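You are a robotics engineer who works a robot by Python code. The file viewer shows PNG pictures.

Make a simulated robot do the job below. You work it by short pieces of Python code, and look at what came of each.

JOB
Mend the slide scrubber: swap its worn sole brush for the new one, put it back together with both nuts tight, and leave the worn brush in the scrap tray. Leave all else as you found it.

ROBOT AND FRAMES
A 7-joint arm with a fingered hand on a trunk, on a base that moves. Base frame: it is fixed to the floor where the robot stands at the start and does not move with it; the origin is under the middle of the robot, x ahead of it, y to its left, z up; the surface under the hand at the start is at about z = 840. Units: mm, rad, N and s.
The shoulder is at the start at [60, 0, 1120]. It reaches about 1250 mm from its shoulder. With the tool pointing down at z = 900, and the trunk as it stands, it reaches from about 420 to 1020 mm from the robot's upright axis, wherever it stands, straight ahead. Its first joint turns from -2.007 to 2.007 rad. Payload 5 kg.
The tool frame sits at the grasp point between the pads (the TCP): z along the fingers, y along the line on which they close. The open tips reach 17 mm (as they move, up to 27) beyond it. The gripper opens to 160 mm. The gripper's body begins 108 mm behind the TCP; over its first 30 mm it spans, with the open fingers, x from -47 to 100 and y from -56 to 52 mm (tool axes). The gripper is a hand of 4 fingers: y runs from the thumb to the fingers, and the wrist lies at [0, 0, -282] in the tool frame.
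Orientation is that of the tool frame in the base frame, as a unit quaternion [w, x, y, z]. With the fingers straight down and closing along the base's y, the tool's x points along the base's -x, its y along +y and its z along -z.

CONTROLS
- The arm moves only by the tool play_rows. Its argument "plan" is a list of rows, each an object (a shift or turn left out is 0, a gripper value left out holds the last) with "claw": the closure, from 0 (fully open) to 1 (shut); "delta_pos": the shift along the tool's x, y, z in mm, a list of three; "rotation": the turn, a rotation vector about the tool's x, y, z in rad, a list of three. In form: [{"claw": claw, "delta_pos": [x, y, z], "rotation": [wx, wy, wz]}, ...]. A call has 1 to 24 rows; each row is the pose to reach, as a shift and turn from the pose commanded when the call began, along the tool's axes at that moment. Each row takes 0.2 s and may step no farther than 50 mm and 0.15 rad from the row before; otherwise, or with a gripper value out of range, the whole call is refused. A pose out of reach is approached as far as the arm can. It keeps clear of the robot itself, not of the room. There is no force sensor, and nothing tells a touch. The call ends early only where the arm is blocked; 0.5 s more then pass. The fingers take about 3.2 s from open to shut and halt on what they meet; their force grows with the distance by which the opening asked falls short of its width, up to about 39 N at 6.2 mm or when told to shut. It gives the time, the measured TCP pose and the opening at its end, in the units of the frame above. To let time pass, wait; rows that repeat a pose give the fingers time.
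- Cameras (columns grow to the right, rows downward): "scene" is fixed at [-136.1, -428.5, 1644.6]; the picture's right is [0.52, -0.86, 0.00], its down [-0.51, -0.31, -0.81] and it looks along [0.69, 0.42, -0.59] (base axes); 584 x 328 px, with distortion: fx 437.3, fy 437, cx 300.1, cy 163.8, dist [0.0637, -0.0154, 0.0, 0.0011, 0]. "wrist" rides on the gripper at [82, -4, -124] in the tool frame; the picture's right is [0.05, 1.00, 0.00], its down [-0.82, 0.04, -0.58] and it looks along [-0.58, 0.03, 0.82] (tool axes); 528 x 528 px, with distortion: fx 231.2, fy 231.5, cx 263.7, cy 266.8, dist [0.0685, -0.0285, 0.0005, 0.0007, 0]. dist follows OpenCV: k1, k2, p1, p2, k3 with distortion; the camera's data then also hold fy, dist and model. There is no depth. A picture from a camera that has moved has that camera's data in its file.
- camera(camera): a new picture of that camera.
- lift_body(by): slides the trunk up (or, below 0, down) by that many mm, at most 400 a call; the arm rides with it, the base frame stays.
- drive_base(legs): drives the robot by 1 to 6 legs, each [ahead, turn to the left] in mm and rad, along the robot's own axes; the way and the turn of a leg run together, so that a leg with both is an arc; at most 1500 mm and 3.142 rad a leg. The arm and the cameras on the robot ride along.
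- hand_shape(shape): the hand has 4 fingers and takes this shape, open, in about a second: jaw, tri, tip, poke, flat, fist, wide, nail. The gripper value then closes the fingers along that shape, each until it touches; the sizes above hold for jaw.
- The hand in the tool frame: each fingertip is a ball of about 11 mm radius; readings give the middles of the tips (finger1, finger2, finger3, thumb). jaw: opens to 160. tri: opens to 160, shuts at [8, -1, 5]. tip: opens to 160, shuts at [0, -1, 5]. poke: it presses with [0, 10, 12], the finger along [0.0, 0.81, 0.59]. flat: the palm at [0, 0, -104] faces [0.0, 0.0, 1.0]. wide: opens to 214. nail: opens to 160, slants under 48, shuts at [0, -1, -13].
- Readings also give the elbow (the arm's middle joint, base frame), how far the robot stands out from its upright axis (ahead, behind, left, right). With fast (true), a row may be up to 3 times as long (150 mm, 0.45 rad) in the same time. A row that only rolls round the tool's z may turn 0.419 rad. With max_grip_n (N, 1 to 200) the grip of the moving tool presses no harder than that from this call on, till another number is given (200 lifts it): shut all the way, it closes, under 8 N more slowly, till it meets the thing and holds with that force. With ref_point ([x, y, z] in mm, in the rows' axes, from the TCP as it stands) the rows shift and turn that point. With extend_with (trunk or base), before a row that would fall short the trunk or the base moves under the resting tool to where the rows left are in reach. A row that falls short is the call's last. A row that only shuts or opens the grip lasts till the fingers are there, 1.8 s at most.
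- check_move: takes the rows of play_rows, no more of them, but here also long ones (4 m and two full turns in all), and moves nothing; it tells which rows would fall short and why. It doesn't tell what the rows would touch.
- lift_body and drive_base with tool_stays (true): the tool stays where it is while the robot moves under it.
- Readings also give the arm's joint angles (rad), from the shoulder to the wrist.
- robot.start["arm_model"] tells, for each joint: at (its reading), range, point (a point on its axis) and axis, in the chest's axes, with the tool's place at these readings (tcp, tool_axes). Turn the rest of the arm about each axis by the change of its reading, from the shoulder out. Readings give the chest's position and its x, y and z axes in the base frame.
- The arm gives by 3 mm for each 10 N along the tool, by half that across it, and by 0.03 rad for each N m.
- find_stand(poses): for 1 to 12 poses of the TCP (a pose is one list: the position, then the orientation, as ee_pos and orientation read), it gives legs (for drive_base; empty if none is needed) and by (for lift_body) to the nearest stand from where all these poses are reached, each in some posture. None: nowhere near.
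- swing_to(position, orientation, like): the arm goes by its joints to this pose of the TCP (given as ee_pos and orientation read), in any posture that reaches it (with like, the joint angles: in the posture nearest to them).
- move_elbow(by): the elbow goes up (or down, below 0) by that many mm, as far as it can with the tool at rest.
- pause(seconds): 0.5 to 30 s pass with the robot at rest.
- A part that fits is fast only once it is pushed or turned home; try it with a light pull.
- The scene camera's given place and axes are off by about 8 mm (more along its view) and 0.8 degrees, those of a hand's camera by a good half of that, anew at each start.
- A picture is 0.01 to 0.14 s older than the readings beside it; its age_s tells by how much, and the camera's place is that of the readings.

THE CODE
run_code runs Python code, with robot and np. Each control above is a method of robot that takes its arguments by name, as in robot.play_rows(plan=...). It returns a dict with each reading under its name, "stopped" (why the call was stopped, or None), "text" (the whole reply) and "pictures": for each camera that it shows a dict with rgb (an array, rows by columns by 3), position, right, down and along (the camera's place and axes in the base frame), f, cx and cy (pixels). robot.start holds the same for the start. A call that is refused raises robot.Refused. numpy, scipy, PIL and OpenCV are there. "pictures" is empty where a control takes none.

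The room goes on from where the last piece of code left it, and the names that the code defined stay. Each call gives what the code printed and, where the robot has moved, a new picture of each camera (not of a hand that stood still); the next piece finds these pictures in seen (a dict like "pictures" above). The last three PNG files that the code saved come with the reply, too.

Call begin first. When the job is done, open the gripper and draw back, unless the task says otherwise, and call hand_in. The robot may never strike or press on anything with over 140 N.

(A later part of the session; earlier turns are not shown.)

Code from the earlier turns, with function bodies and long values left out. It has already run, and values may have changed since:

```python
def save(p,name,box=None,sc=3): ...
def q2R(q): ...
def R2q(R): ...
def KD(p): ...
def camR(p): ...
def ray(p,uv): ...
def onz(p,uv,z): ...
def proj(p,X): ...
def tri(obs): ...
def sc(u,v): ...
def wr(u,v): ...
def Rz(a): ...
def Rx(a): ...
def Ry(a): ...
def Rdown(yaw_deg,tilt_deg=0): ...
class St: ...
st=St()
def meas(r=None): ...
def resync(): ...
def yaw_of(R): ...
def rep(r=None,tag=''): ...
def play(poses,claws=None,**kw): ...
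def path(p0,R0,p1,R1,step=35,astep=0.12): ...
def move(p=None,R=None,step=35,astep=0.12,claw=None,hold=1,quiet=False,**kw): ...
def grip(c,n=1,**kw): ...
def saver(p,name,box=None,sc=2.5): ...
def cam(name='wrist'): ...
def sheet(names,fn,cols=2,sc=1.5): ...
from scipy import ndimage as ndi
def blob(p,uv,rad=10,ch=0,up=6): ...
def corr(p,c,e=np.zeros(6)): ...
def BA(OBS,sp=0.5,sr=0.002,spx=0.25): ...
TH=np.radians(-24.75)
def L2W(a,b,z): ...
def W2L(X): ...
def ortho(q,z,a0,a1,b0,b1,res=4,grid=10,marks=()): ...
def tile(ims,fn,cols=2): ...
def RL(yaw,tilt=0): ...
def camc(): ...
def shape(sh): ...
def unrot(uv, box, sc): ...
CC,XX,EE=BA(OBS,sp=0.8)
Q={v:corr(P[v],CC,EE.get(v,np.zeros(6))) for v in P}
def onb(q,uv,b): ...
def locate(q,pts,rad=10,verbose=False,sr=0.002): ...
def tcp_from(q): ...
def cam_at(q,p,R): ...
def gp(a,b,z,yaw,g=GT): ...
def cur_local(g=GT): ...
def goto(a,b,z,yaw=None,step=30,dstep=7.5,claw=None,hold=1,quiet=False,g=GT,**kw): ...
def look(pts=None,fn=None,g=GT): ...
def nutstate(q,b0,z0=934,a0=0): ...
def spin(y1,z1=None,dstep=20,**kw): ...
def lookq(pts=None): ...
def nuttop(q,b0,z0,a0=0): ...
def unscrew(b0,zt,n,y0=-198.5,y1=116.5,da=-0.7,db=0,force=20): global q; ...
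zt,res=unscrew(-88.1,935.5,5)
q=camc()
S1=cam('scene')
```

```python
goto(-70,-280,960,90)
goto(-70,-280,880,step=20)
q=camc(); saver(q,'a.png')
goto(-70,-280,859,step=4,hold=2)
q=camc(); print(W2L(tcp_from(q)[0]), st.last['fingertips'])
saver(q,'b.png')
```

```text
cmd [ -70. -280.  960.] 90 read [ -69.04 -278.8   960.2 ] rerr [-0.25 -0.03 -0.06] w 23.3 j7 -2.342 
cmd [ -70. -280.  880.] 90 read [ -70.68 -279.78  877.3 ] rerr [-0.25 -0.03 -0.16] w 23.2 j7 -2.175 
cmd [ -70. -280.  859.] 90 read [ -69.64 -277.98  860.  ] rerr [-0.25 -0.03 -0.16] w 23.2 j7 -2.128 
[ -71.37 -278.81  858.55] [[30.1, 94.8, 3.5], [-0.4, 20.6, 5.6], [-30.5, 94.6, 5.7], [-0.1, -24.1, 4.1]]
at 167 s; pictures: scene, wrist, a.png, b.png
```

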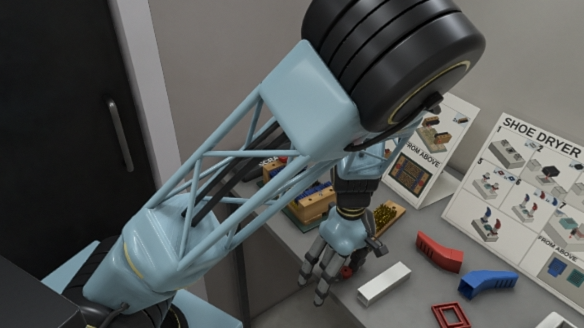

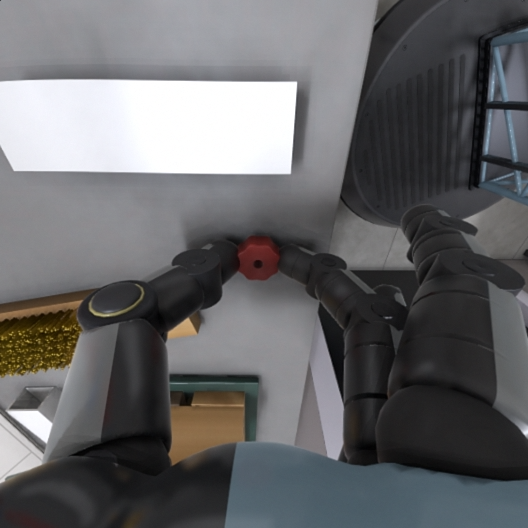

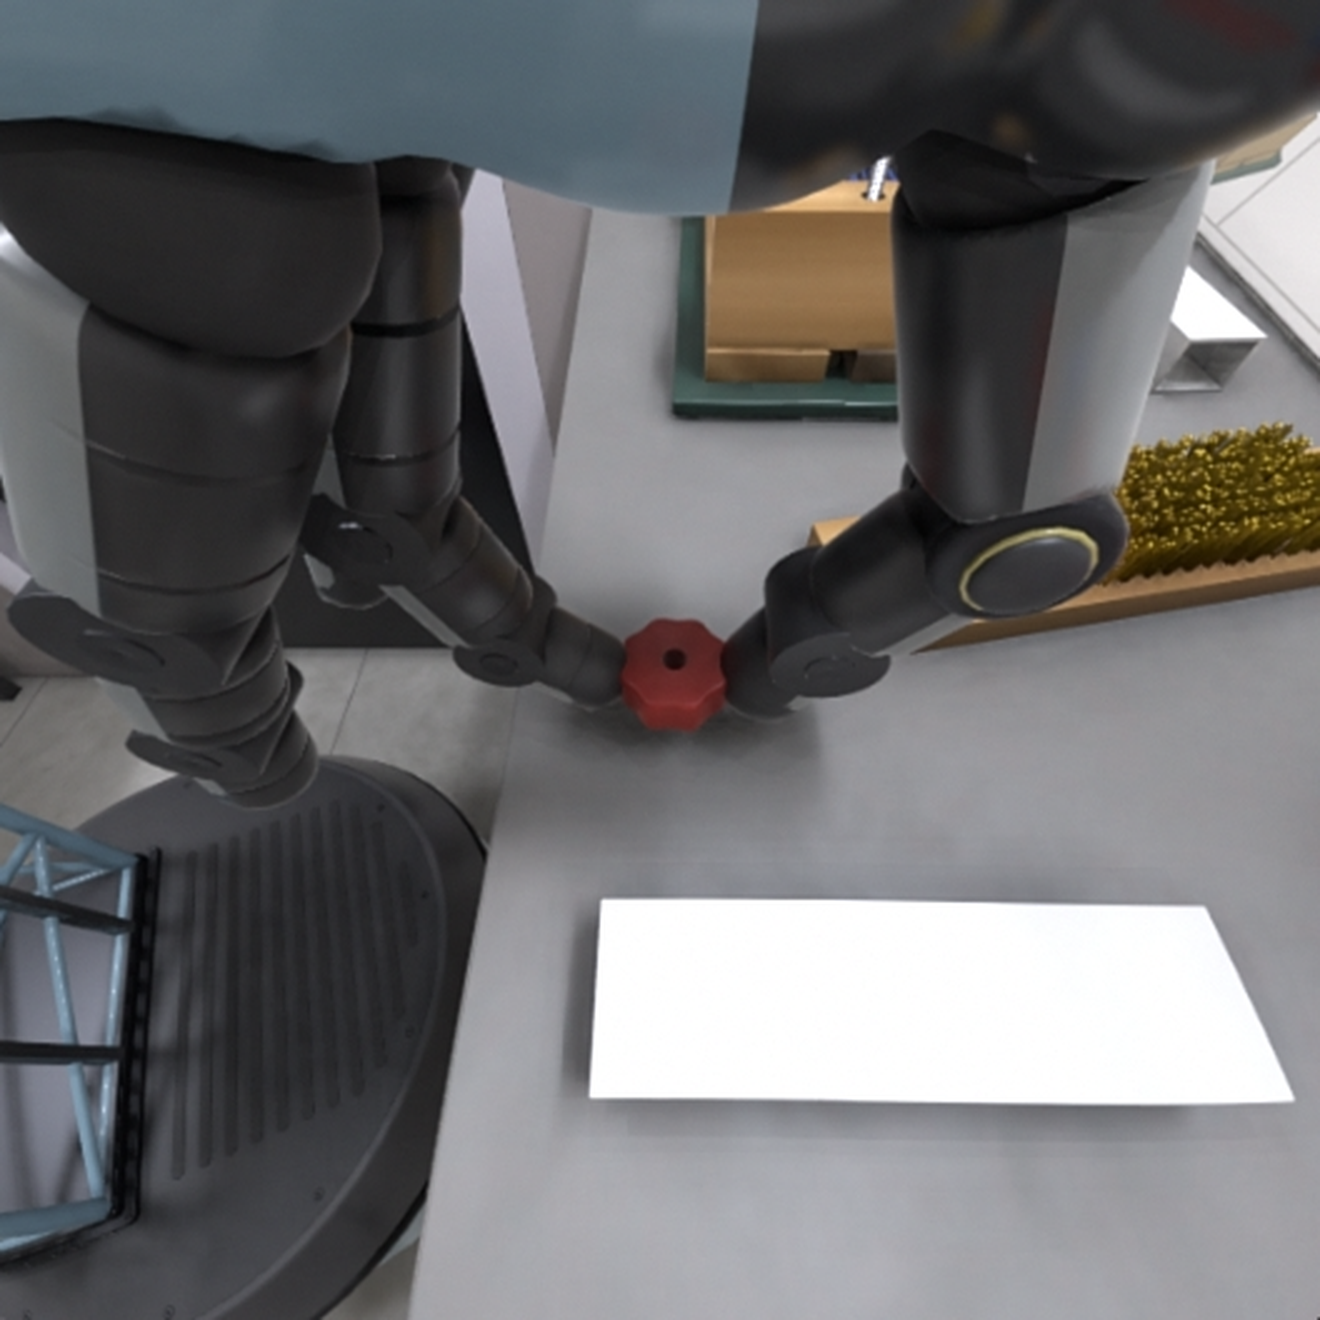

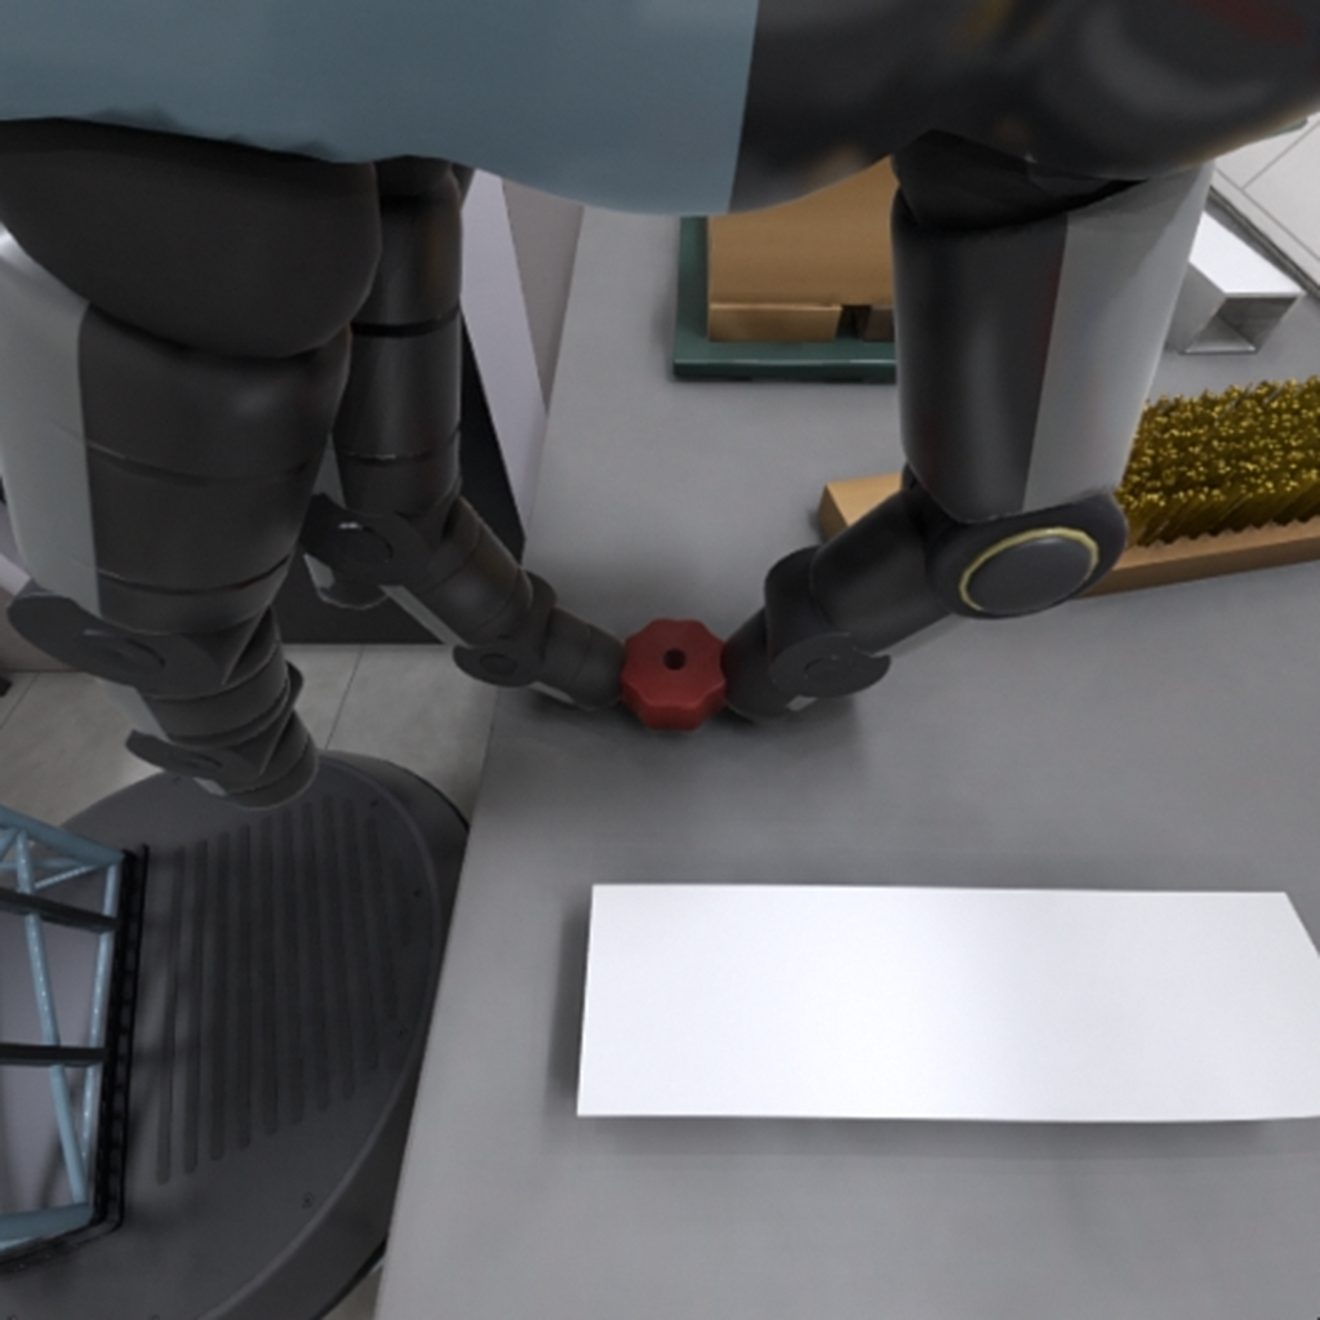

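```python
grip(0.74)
q=camc(); X,u=nuttop(q,-280,860,-70); print(X,u)
goto(-70,-280,900,step=10,quiet=True)
Q['n1']=camc()
goto(-70,-280,1000,quiet=True)
goto(0,-88,1000,-50,claw=0.68,quiet=True)
Q['l']=look(fn='a.png')
goto(-0.7,88.1,1000,-198.5)
goto(-1.3,88.1,933,step=15,hold=2)
q=look(fn='b.png'); X=nutstate(q,88.1)
```

```text
grip t 169.0 pos [ 472.8 -165.5  860.1] yaw 65.1 err [1.18 1.59 1.1 ] rerr [-0.25 -0.03 -0.16] w 43.2 j7 -2.128  
[ -70.86 -280.    862.34] [257.64 263.26]
['BF', 'RF', 'RN'] [ 0.04 -0.01 -0.07  0.04  0.03 -0.04]
vis [  1.36 -87.83 999.37] yaw -50.196842810727716 e [-0.39  0.93 -0.7 ] [ 0.01 -0.02  0.01]
cmd [  -0.7   88.1 1000. ] -198.5 read [  -1.49   89.27 1000.  ] rerr [-0.06  0.15 -0.08] w 51.0 j7 2.58 
cmd [ -1.3  88.1 933. ] -198.5 read [ -1.5   89.27 933.6 ] rerr [-0.06  0.15  0.07] w 51.0 j7 2.592 
['LF', 'LN'] [ 0.04 -0.01 -0.04  0.02]
vis [ -0.75  88.17 933.69] yaw 161.4674012717658 e [-0.21 -0.97  0.11] [-0.    0.01 -0.04]
nut top [ -0.05  87.96 934.21] in tool [ 0.74 -1.22 -0.52] px [256.74 261.11]
at 182 s; pictures: scene, wrist, a.png, b.png
```

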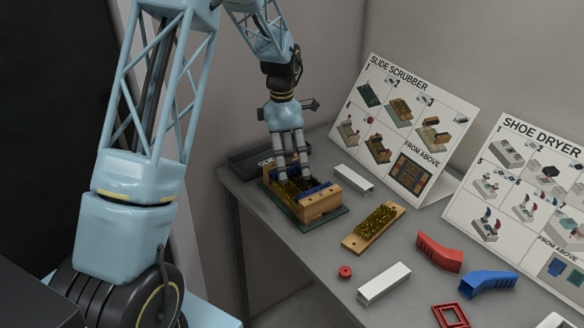

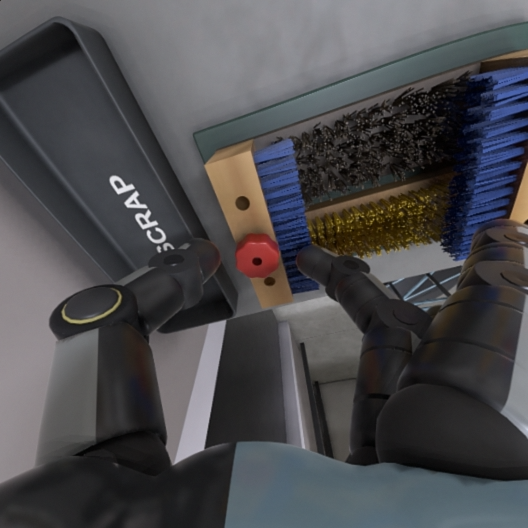

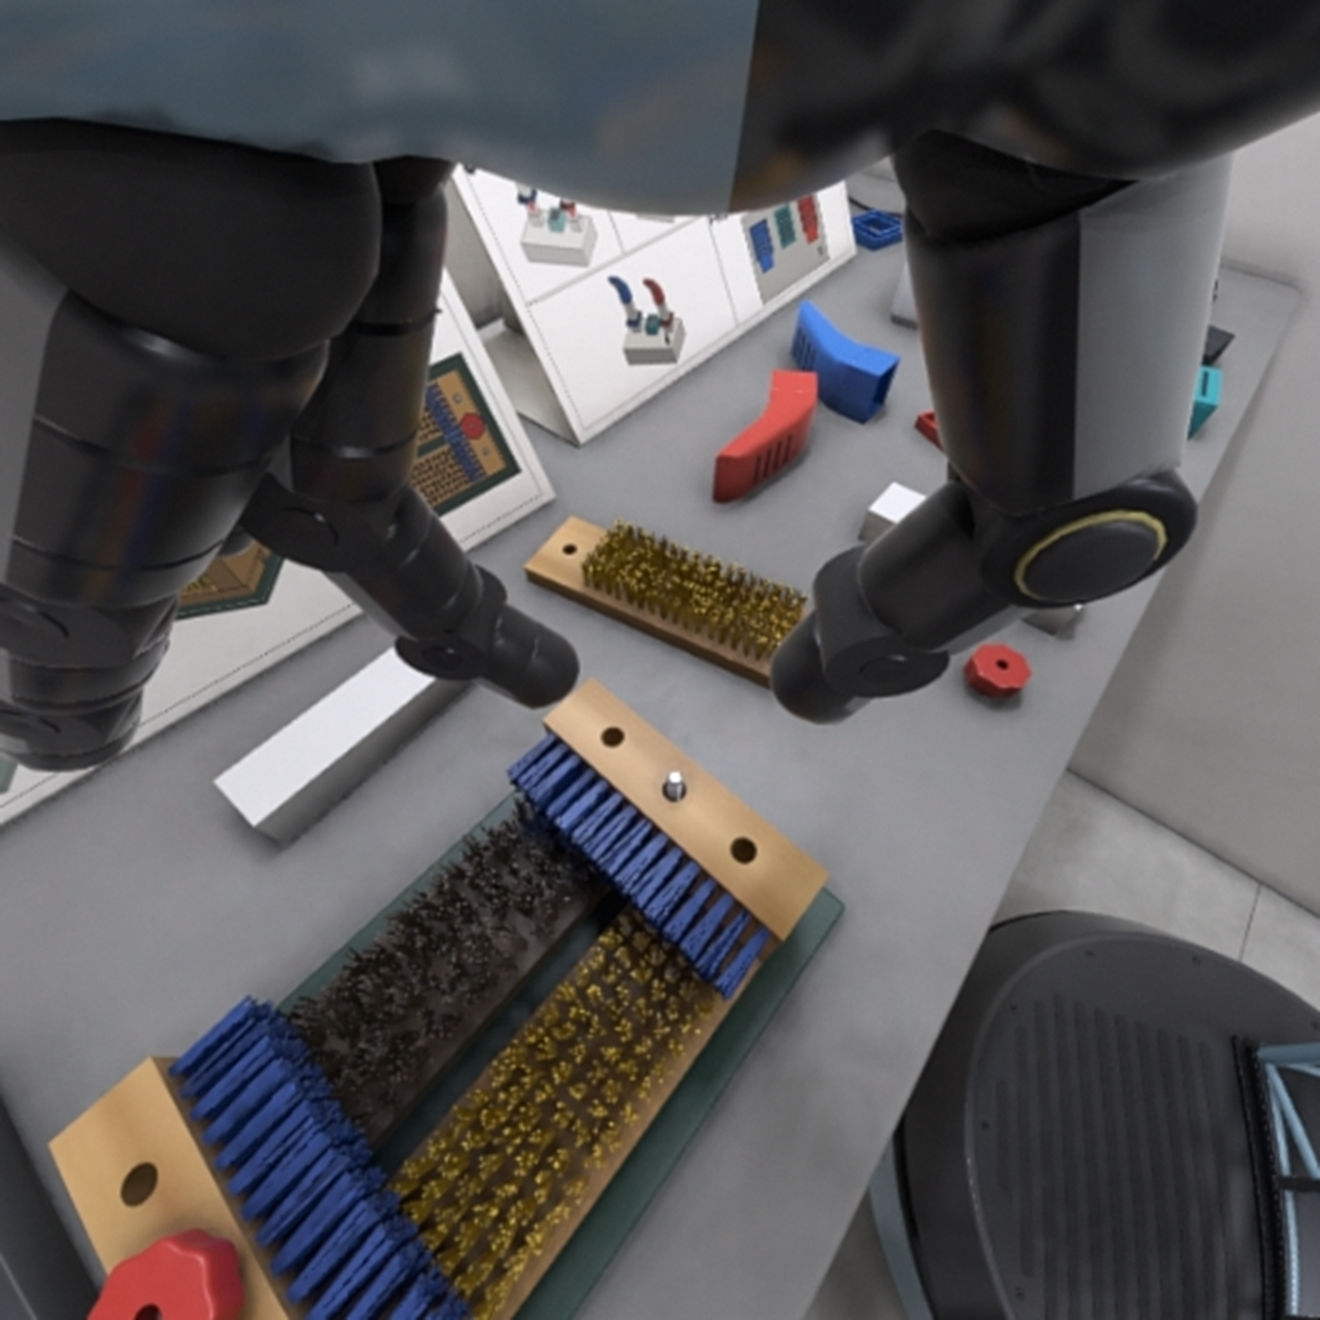

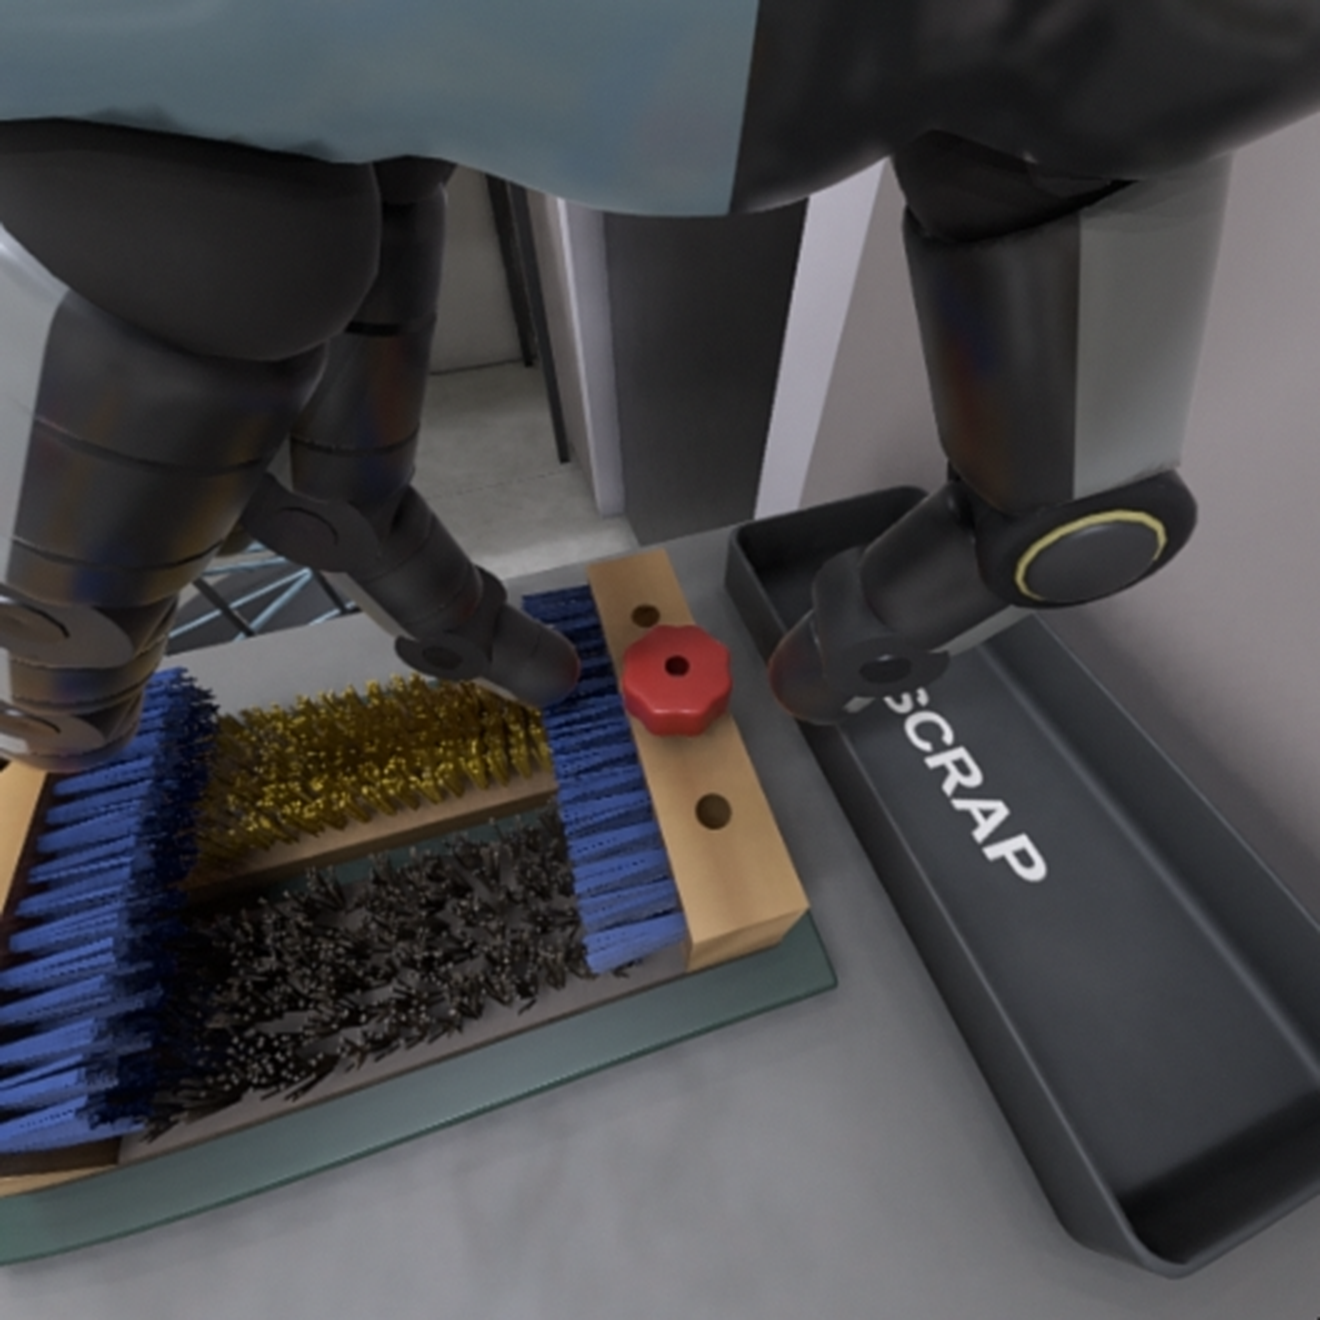

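```python
goto(-0.8,88.1,932.8,hold=1,quiet=True)
r=grip(1.0,n=2,max_grip_n=30)
r=goto(-0.7,88.1,933.2,-138.5,dstep=5,hold=2)
q=look(); X=nutstate(q,88.1); ims=[ortho(q,X[2],-30,30,58,118,8,10,marks=[(0,88.1,15)])]
r=goto(-0.7,88.1,934.2,116.5,hold=2)
q=look(); X=nutstate(q,88.1); ims+=[ortho(q,X[2],-30,30,58,118,8,10,marks=[(0,88.1,15)])]
zt,res=unscrew(88.1,X[2],5); print(zt,res)
saver(q,'a.png',(160,160,360,360),5); tile(ims,'b.png')
```

```text
grip t 185.8 pos [688.6 137.3 932.6] yaw 136.8 err [-0.24  0.45 -0.2 ] rerr [-0.13  0.3   0.07] w 23.5 j7 2.59  
cmd [ -0.7  88.1 933.2] -138.5 read [ -0.68  88.29 932.1 ] rerr [ 0.02 -0.11 -0.07] w 23.1 j7 1.703 
['LF'] [-0. -0.]
vis [  0.13  88.09 932.48] yaw -138.50891387269976 e [ 0.56  0.37 -0.29] [ 0. -0.  0.]
nut top [  0.02  88.07 934.08] in tool [-0.09 -1.26 -1.61] px [256.61 263.09]
cmd [ -0.7  88.1 934.2] 116.5 read [ -0.05  88.47 934.3 ] rerr [-0.33  0.16  0.36] w 22.5 j7 -2.147 
['LF'] [ 0. -0.]
vis [  0.22  87.71 933.04] yaw 116.90912204932953 e [-0.07 -0.77 -0.38] [-0.  0. -0.]
nut top [ -0.1   88.05 934.41] in tool [-0.44 -1.07 -1.37] px [256.89 263.36]
0 t 216.3 w 25.4 24.8 top [ -0.27  87.97 935.34] pulled [ -0.24  87.98 935.32] tcp [ -0.91  86.31 934.74] e [-0.03 -0.95 -0.47] [256.46 263.63]
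1 t 235.6 w 25.5 24.9 top [ -0.26  87.97 936.2 ] pulled [ -0.25  87.97 936.25] tcp [ -0.88  86.73 935.58] e [-1.22 -1.06 -0.73] [256.82 263.26]
2 t 254.8 w 22.8 22.5 top [ -0.22  87.99 937.1 ] pulled [ -0.23  87.99 937.08] tcp [ -1.07  86.96 937.3 ] e [-0.91 -0.82 -0.56] [256.71 262.13]
3 t 273.8 w 22.9 23.3 top [ -0.26  87.97 938.63] pulled [  0.06  88.13 940.97] tcp [ -0.19  87.31 940.11] e [-1.21 -0.19 -0.3 ] [257.62 263.18]
940.974815162996 free
at 274 s; pictures: scene, wrist, a.png, b.png
```

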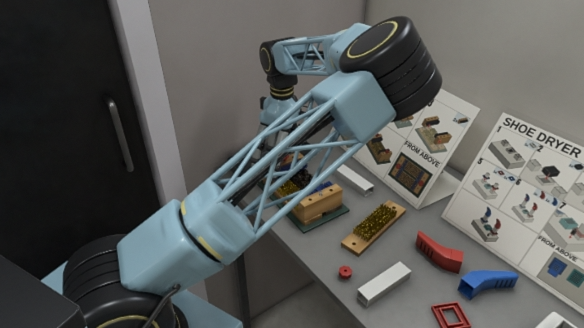

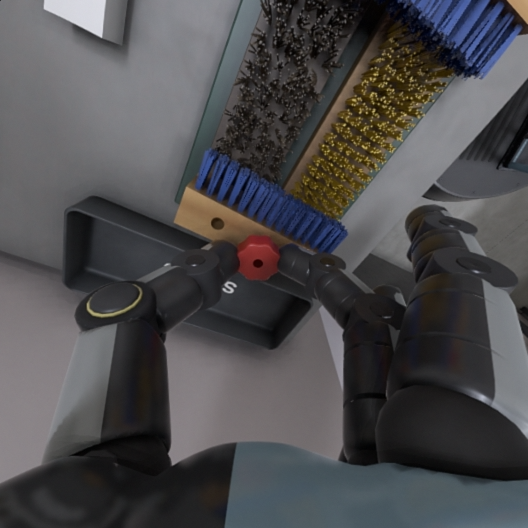

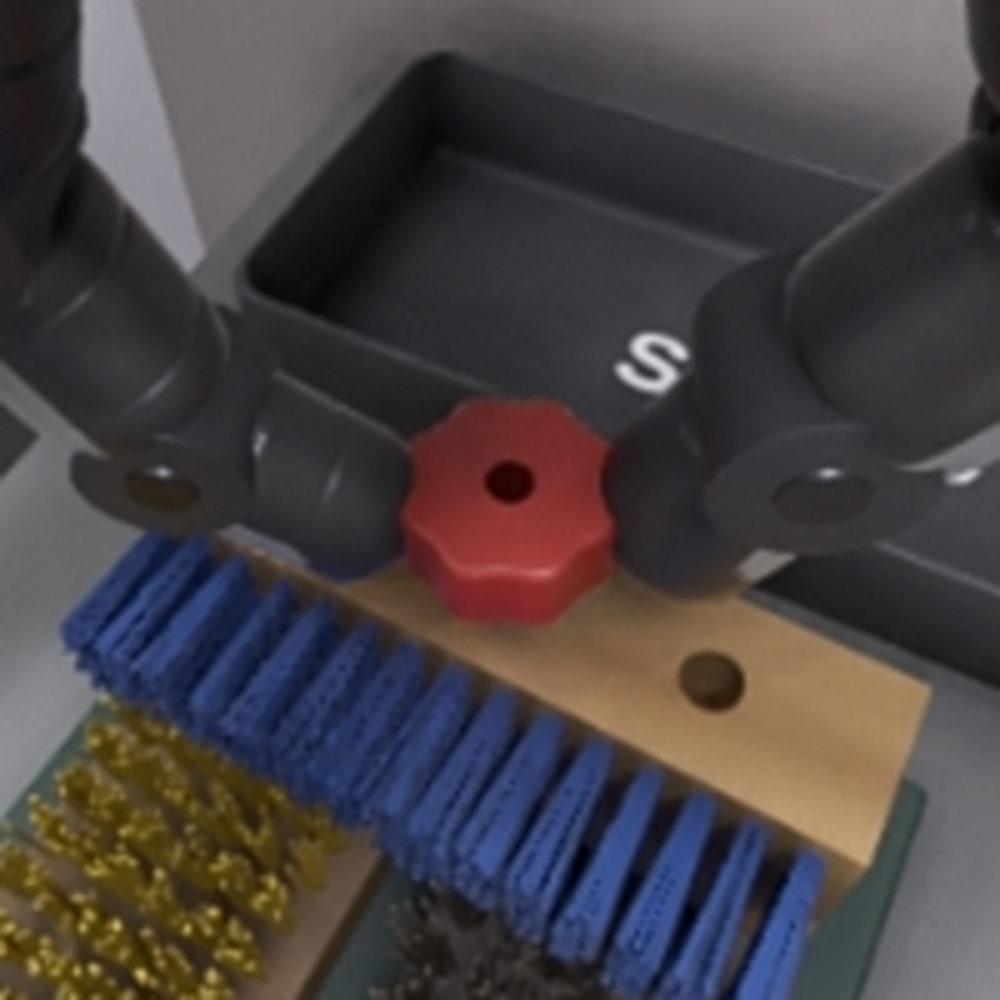

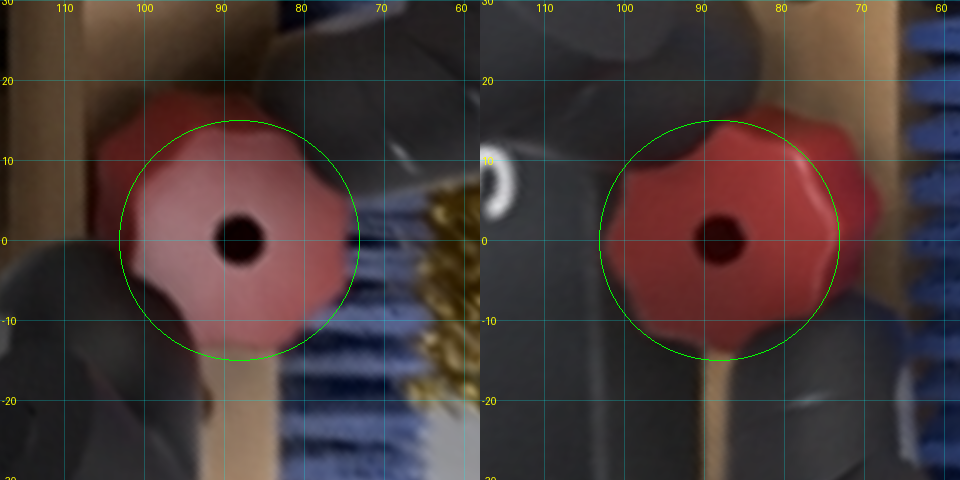

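```python
goto(-0.3,88.3,950,step=4,quiet=True)
q,e=lookq(); print(nuttop(q,88.1,950),e)
goto(-0.3,88.3,990,step=15,quiet=True)
goto(-75,-185,990,90)
goto(-75,-185,880,step=20)
goto(-75,-185,859,step=4,hold=2)
q=camc(); saver(q,'a.png')
grip(0.74)
q=camc(); X,u=nuttop(q,-185,860,-75); print(X,u)
goto(-75,-185,900,step=10,quiet=True)
goto(-75,-185,1010,quiet=True)
goto(0,-88,1010,90,claw=0.05)
Q['m']=look(fn='b.png')
```

```text
(array([  0.21,  88.21, 951.56]), array([257.62, 263.18])) [-0.47 -0.16 -0.14 -0.    0.    0.  ]
cmd [ -75. -185.  990.] 90 read [ -74.83 -184.78  992.21] rerr [-0.13 -0.22  0.1 ] w 23.3 j7 -1.953 
cmd [ -75. -185.  880.] 90 read [ -75.98 -187.3   882.4 ] rerr [-0.16  0.03  0.1 ] w 23.2 j7 -1.806 
cmd [ -75. -185.  859.] 90 read [ -73.89 -184.68  860.3 ] rerr [-0.16  0.03  0.1 ] w 23.2 j7 -1.772 
grip t 283.4 pos [508.1 -78.9 860.3] yaw 65.3 err [ 1.24 -0.18  1.3 ] rerr [-0.16  0.03  0.1 ] w 42.1 j7 -1.772  
[ -74.88 -185.    858.19] [257.4  262.06]
cmd [   0.  -88. 1010.] 90 read [   1.08  -86.69 1008.7 ] rerr [-0.16  0.03  0.1 ] w 130.4 j7 -1.93 
['BF', 'LF', 'LN', 'RF', 'RN'] [-0.01 -0.06  0.09 -0.08  0.02  0.03  0.05 -0.04 -0.11  0.14]
vis [   2.12  -87.92 1008.55] yaw 90.039825530717 e [ 0.88  0.87 -0.08] [-0.11  0.06 -0.09]
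at 288 s; pictures: scene, wrist, a.png, b.png
```

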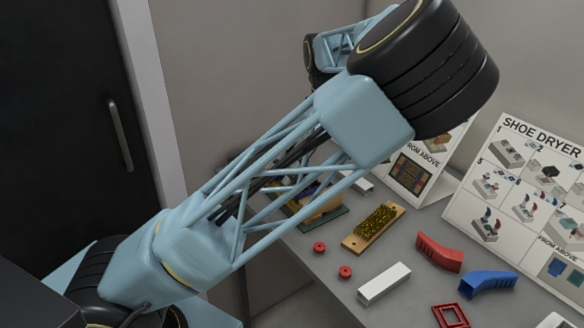

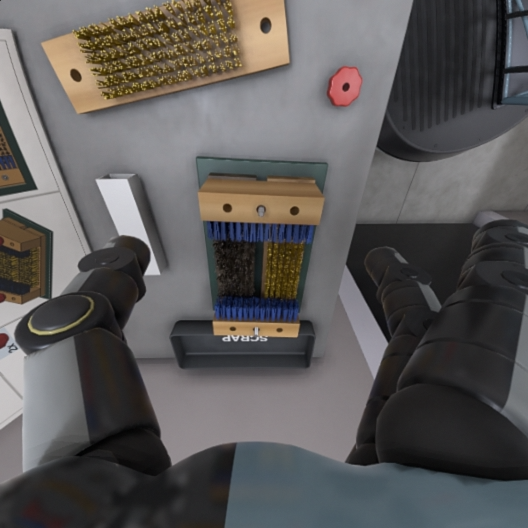

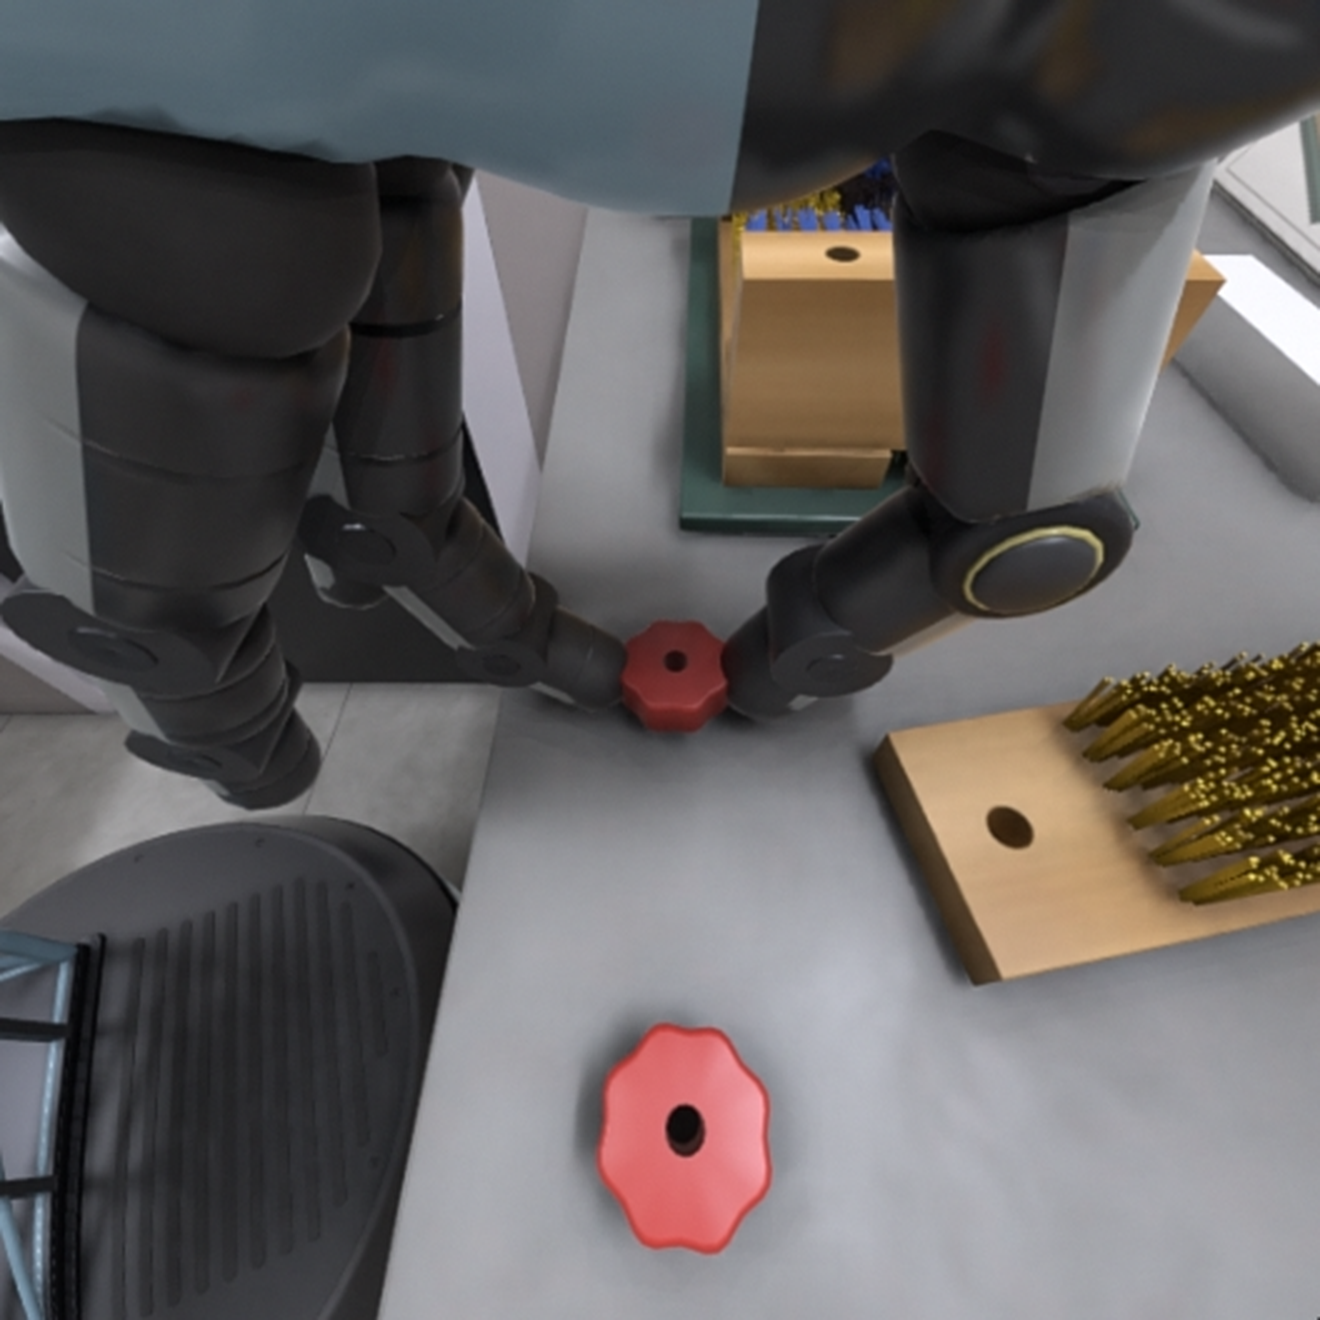

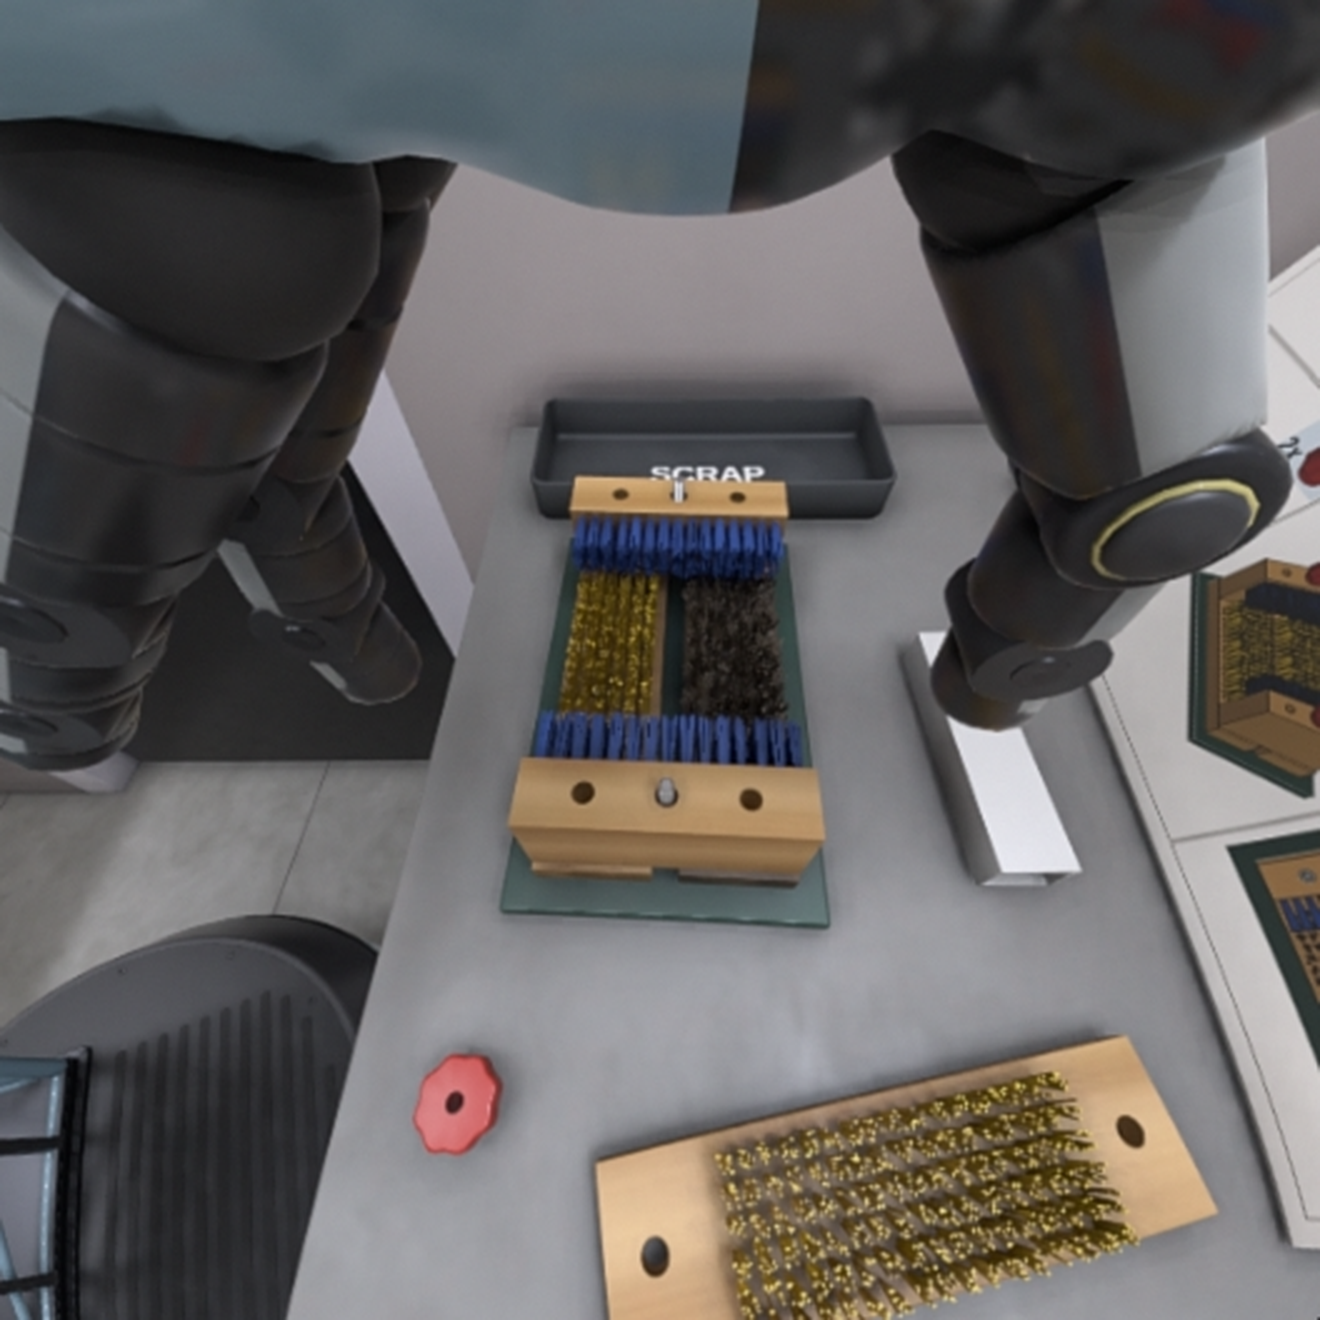

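```python
goto(-1,-88,940,quiet=True)
print(st.last['width'],st.last['fingertips'])
goto(-1,-88,906,step=10,hold=2)
q=look(fn='a.png')
r=grip(1.0,n=2,max_grip_n=25); print(r['fingertips'])
q=look(fn='b.png')
```

```text
152.1 [[30.4, 125.0, -14.6], [-0.3, 86.8, 5.9], [-29.9, 124.7, -14.7], [0.2, -88.7, 3.7]]
cmd [ -1. -88. 906.] 90 read [ -0.78 -88.87 906.5 ] rerr [-0.16  0.03  0.1 ] w 152.1 j7 -1.834 
['LF', 'LN', 'RF', 'RN'] [ 0.05 -0.03 -0.01  0.03 -0.02  0.02 -0.   -0.02]
vis [ -0.31 -89.73 905.55] yaw 90.08227619248659 e [ 0.11 -0.09 -0.56] [-0.    0.01  0.07]
grip t 293.4 pos [614.8 -22.5 906.7] yaw 65.3 err [ 0.13 -0.89  0.7 ] rerr [-0.16  0.03  0.1 ] w 112.3 j7 -1.834  
[[29.6, 106.9, -1.6], [0.2, 65.2, 7.2], [-30.4, 107.2, -2.3], [-0.2, -71.1, 4.4]]
['LF', 'LN', 'RF', 'RN'] [-0.05 -0.02 -0.06  0.01  0.03  0.11  0.04 -0.11]
vis [ -0.57 -89.54 905.76] yaw 89.92237576732384 e [-0.65  0.32 -0.58] [-0.03 -0.05 -0.09]
at 293 s; pictures: scene, wrist, a.png, b.png
```

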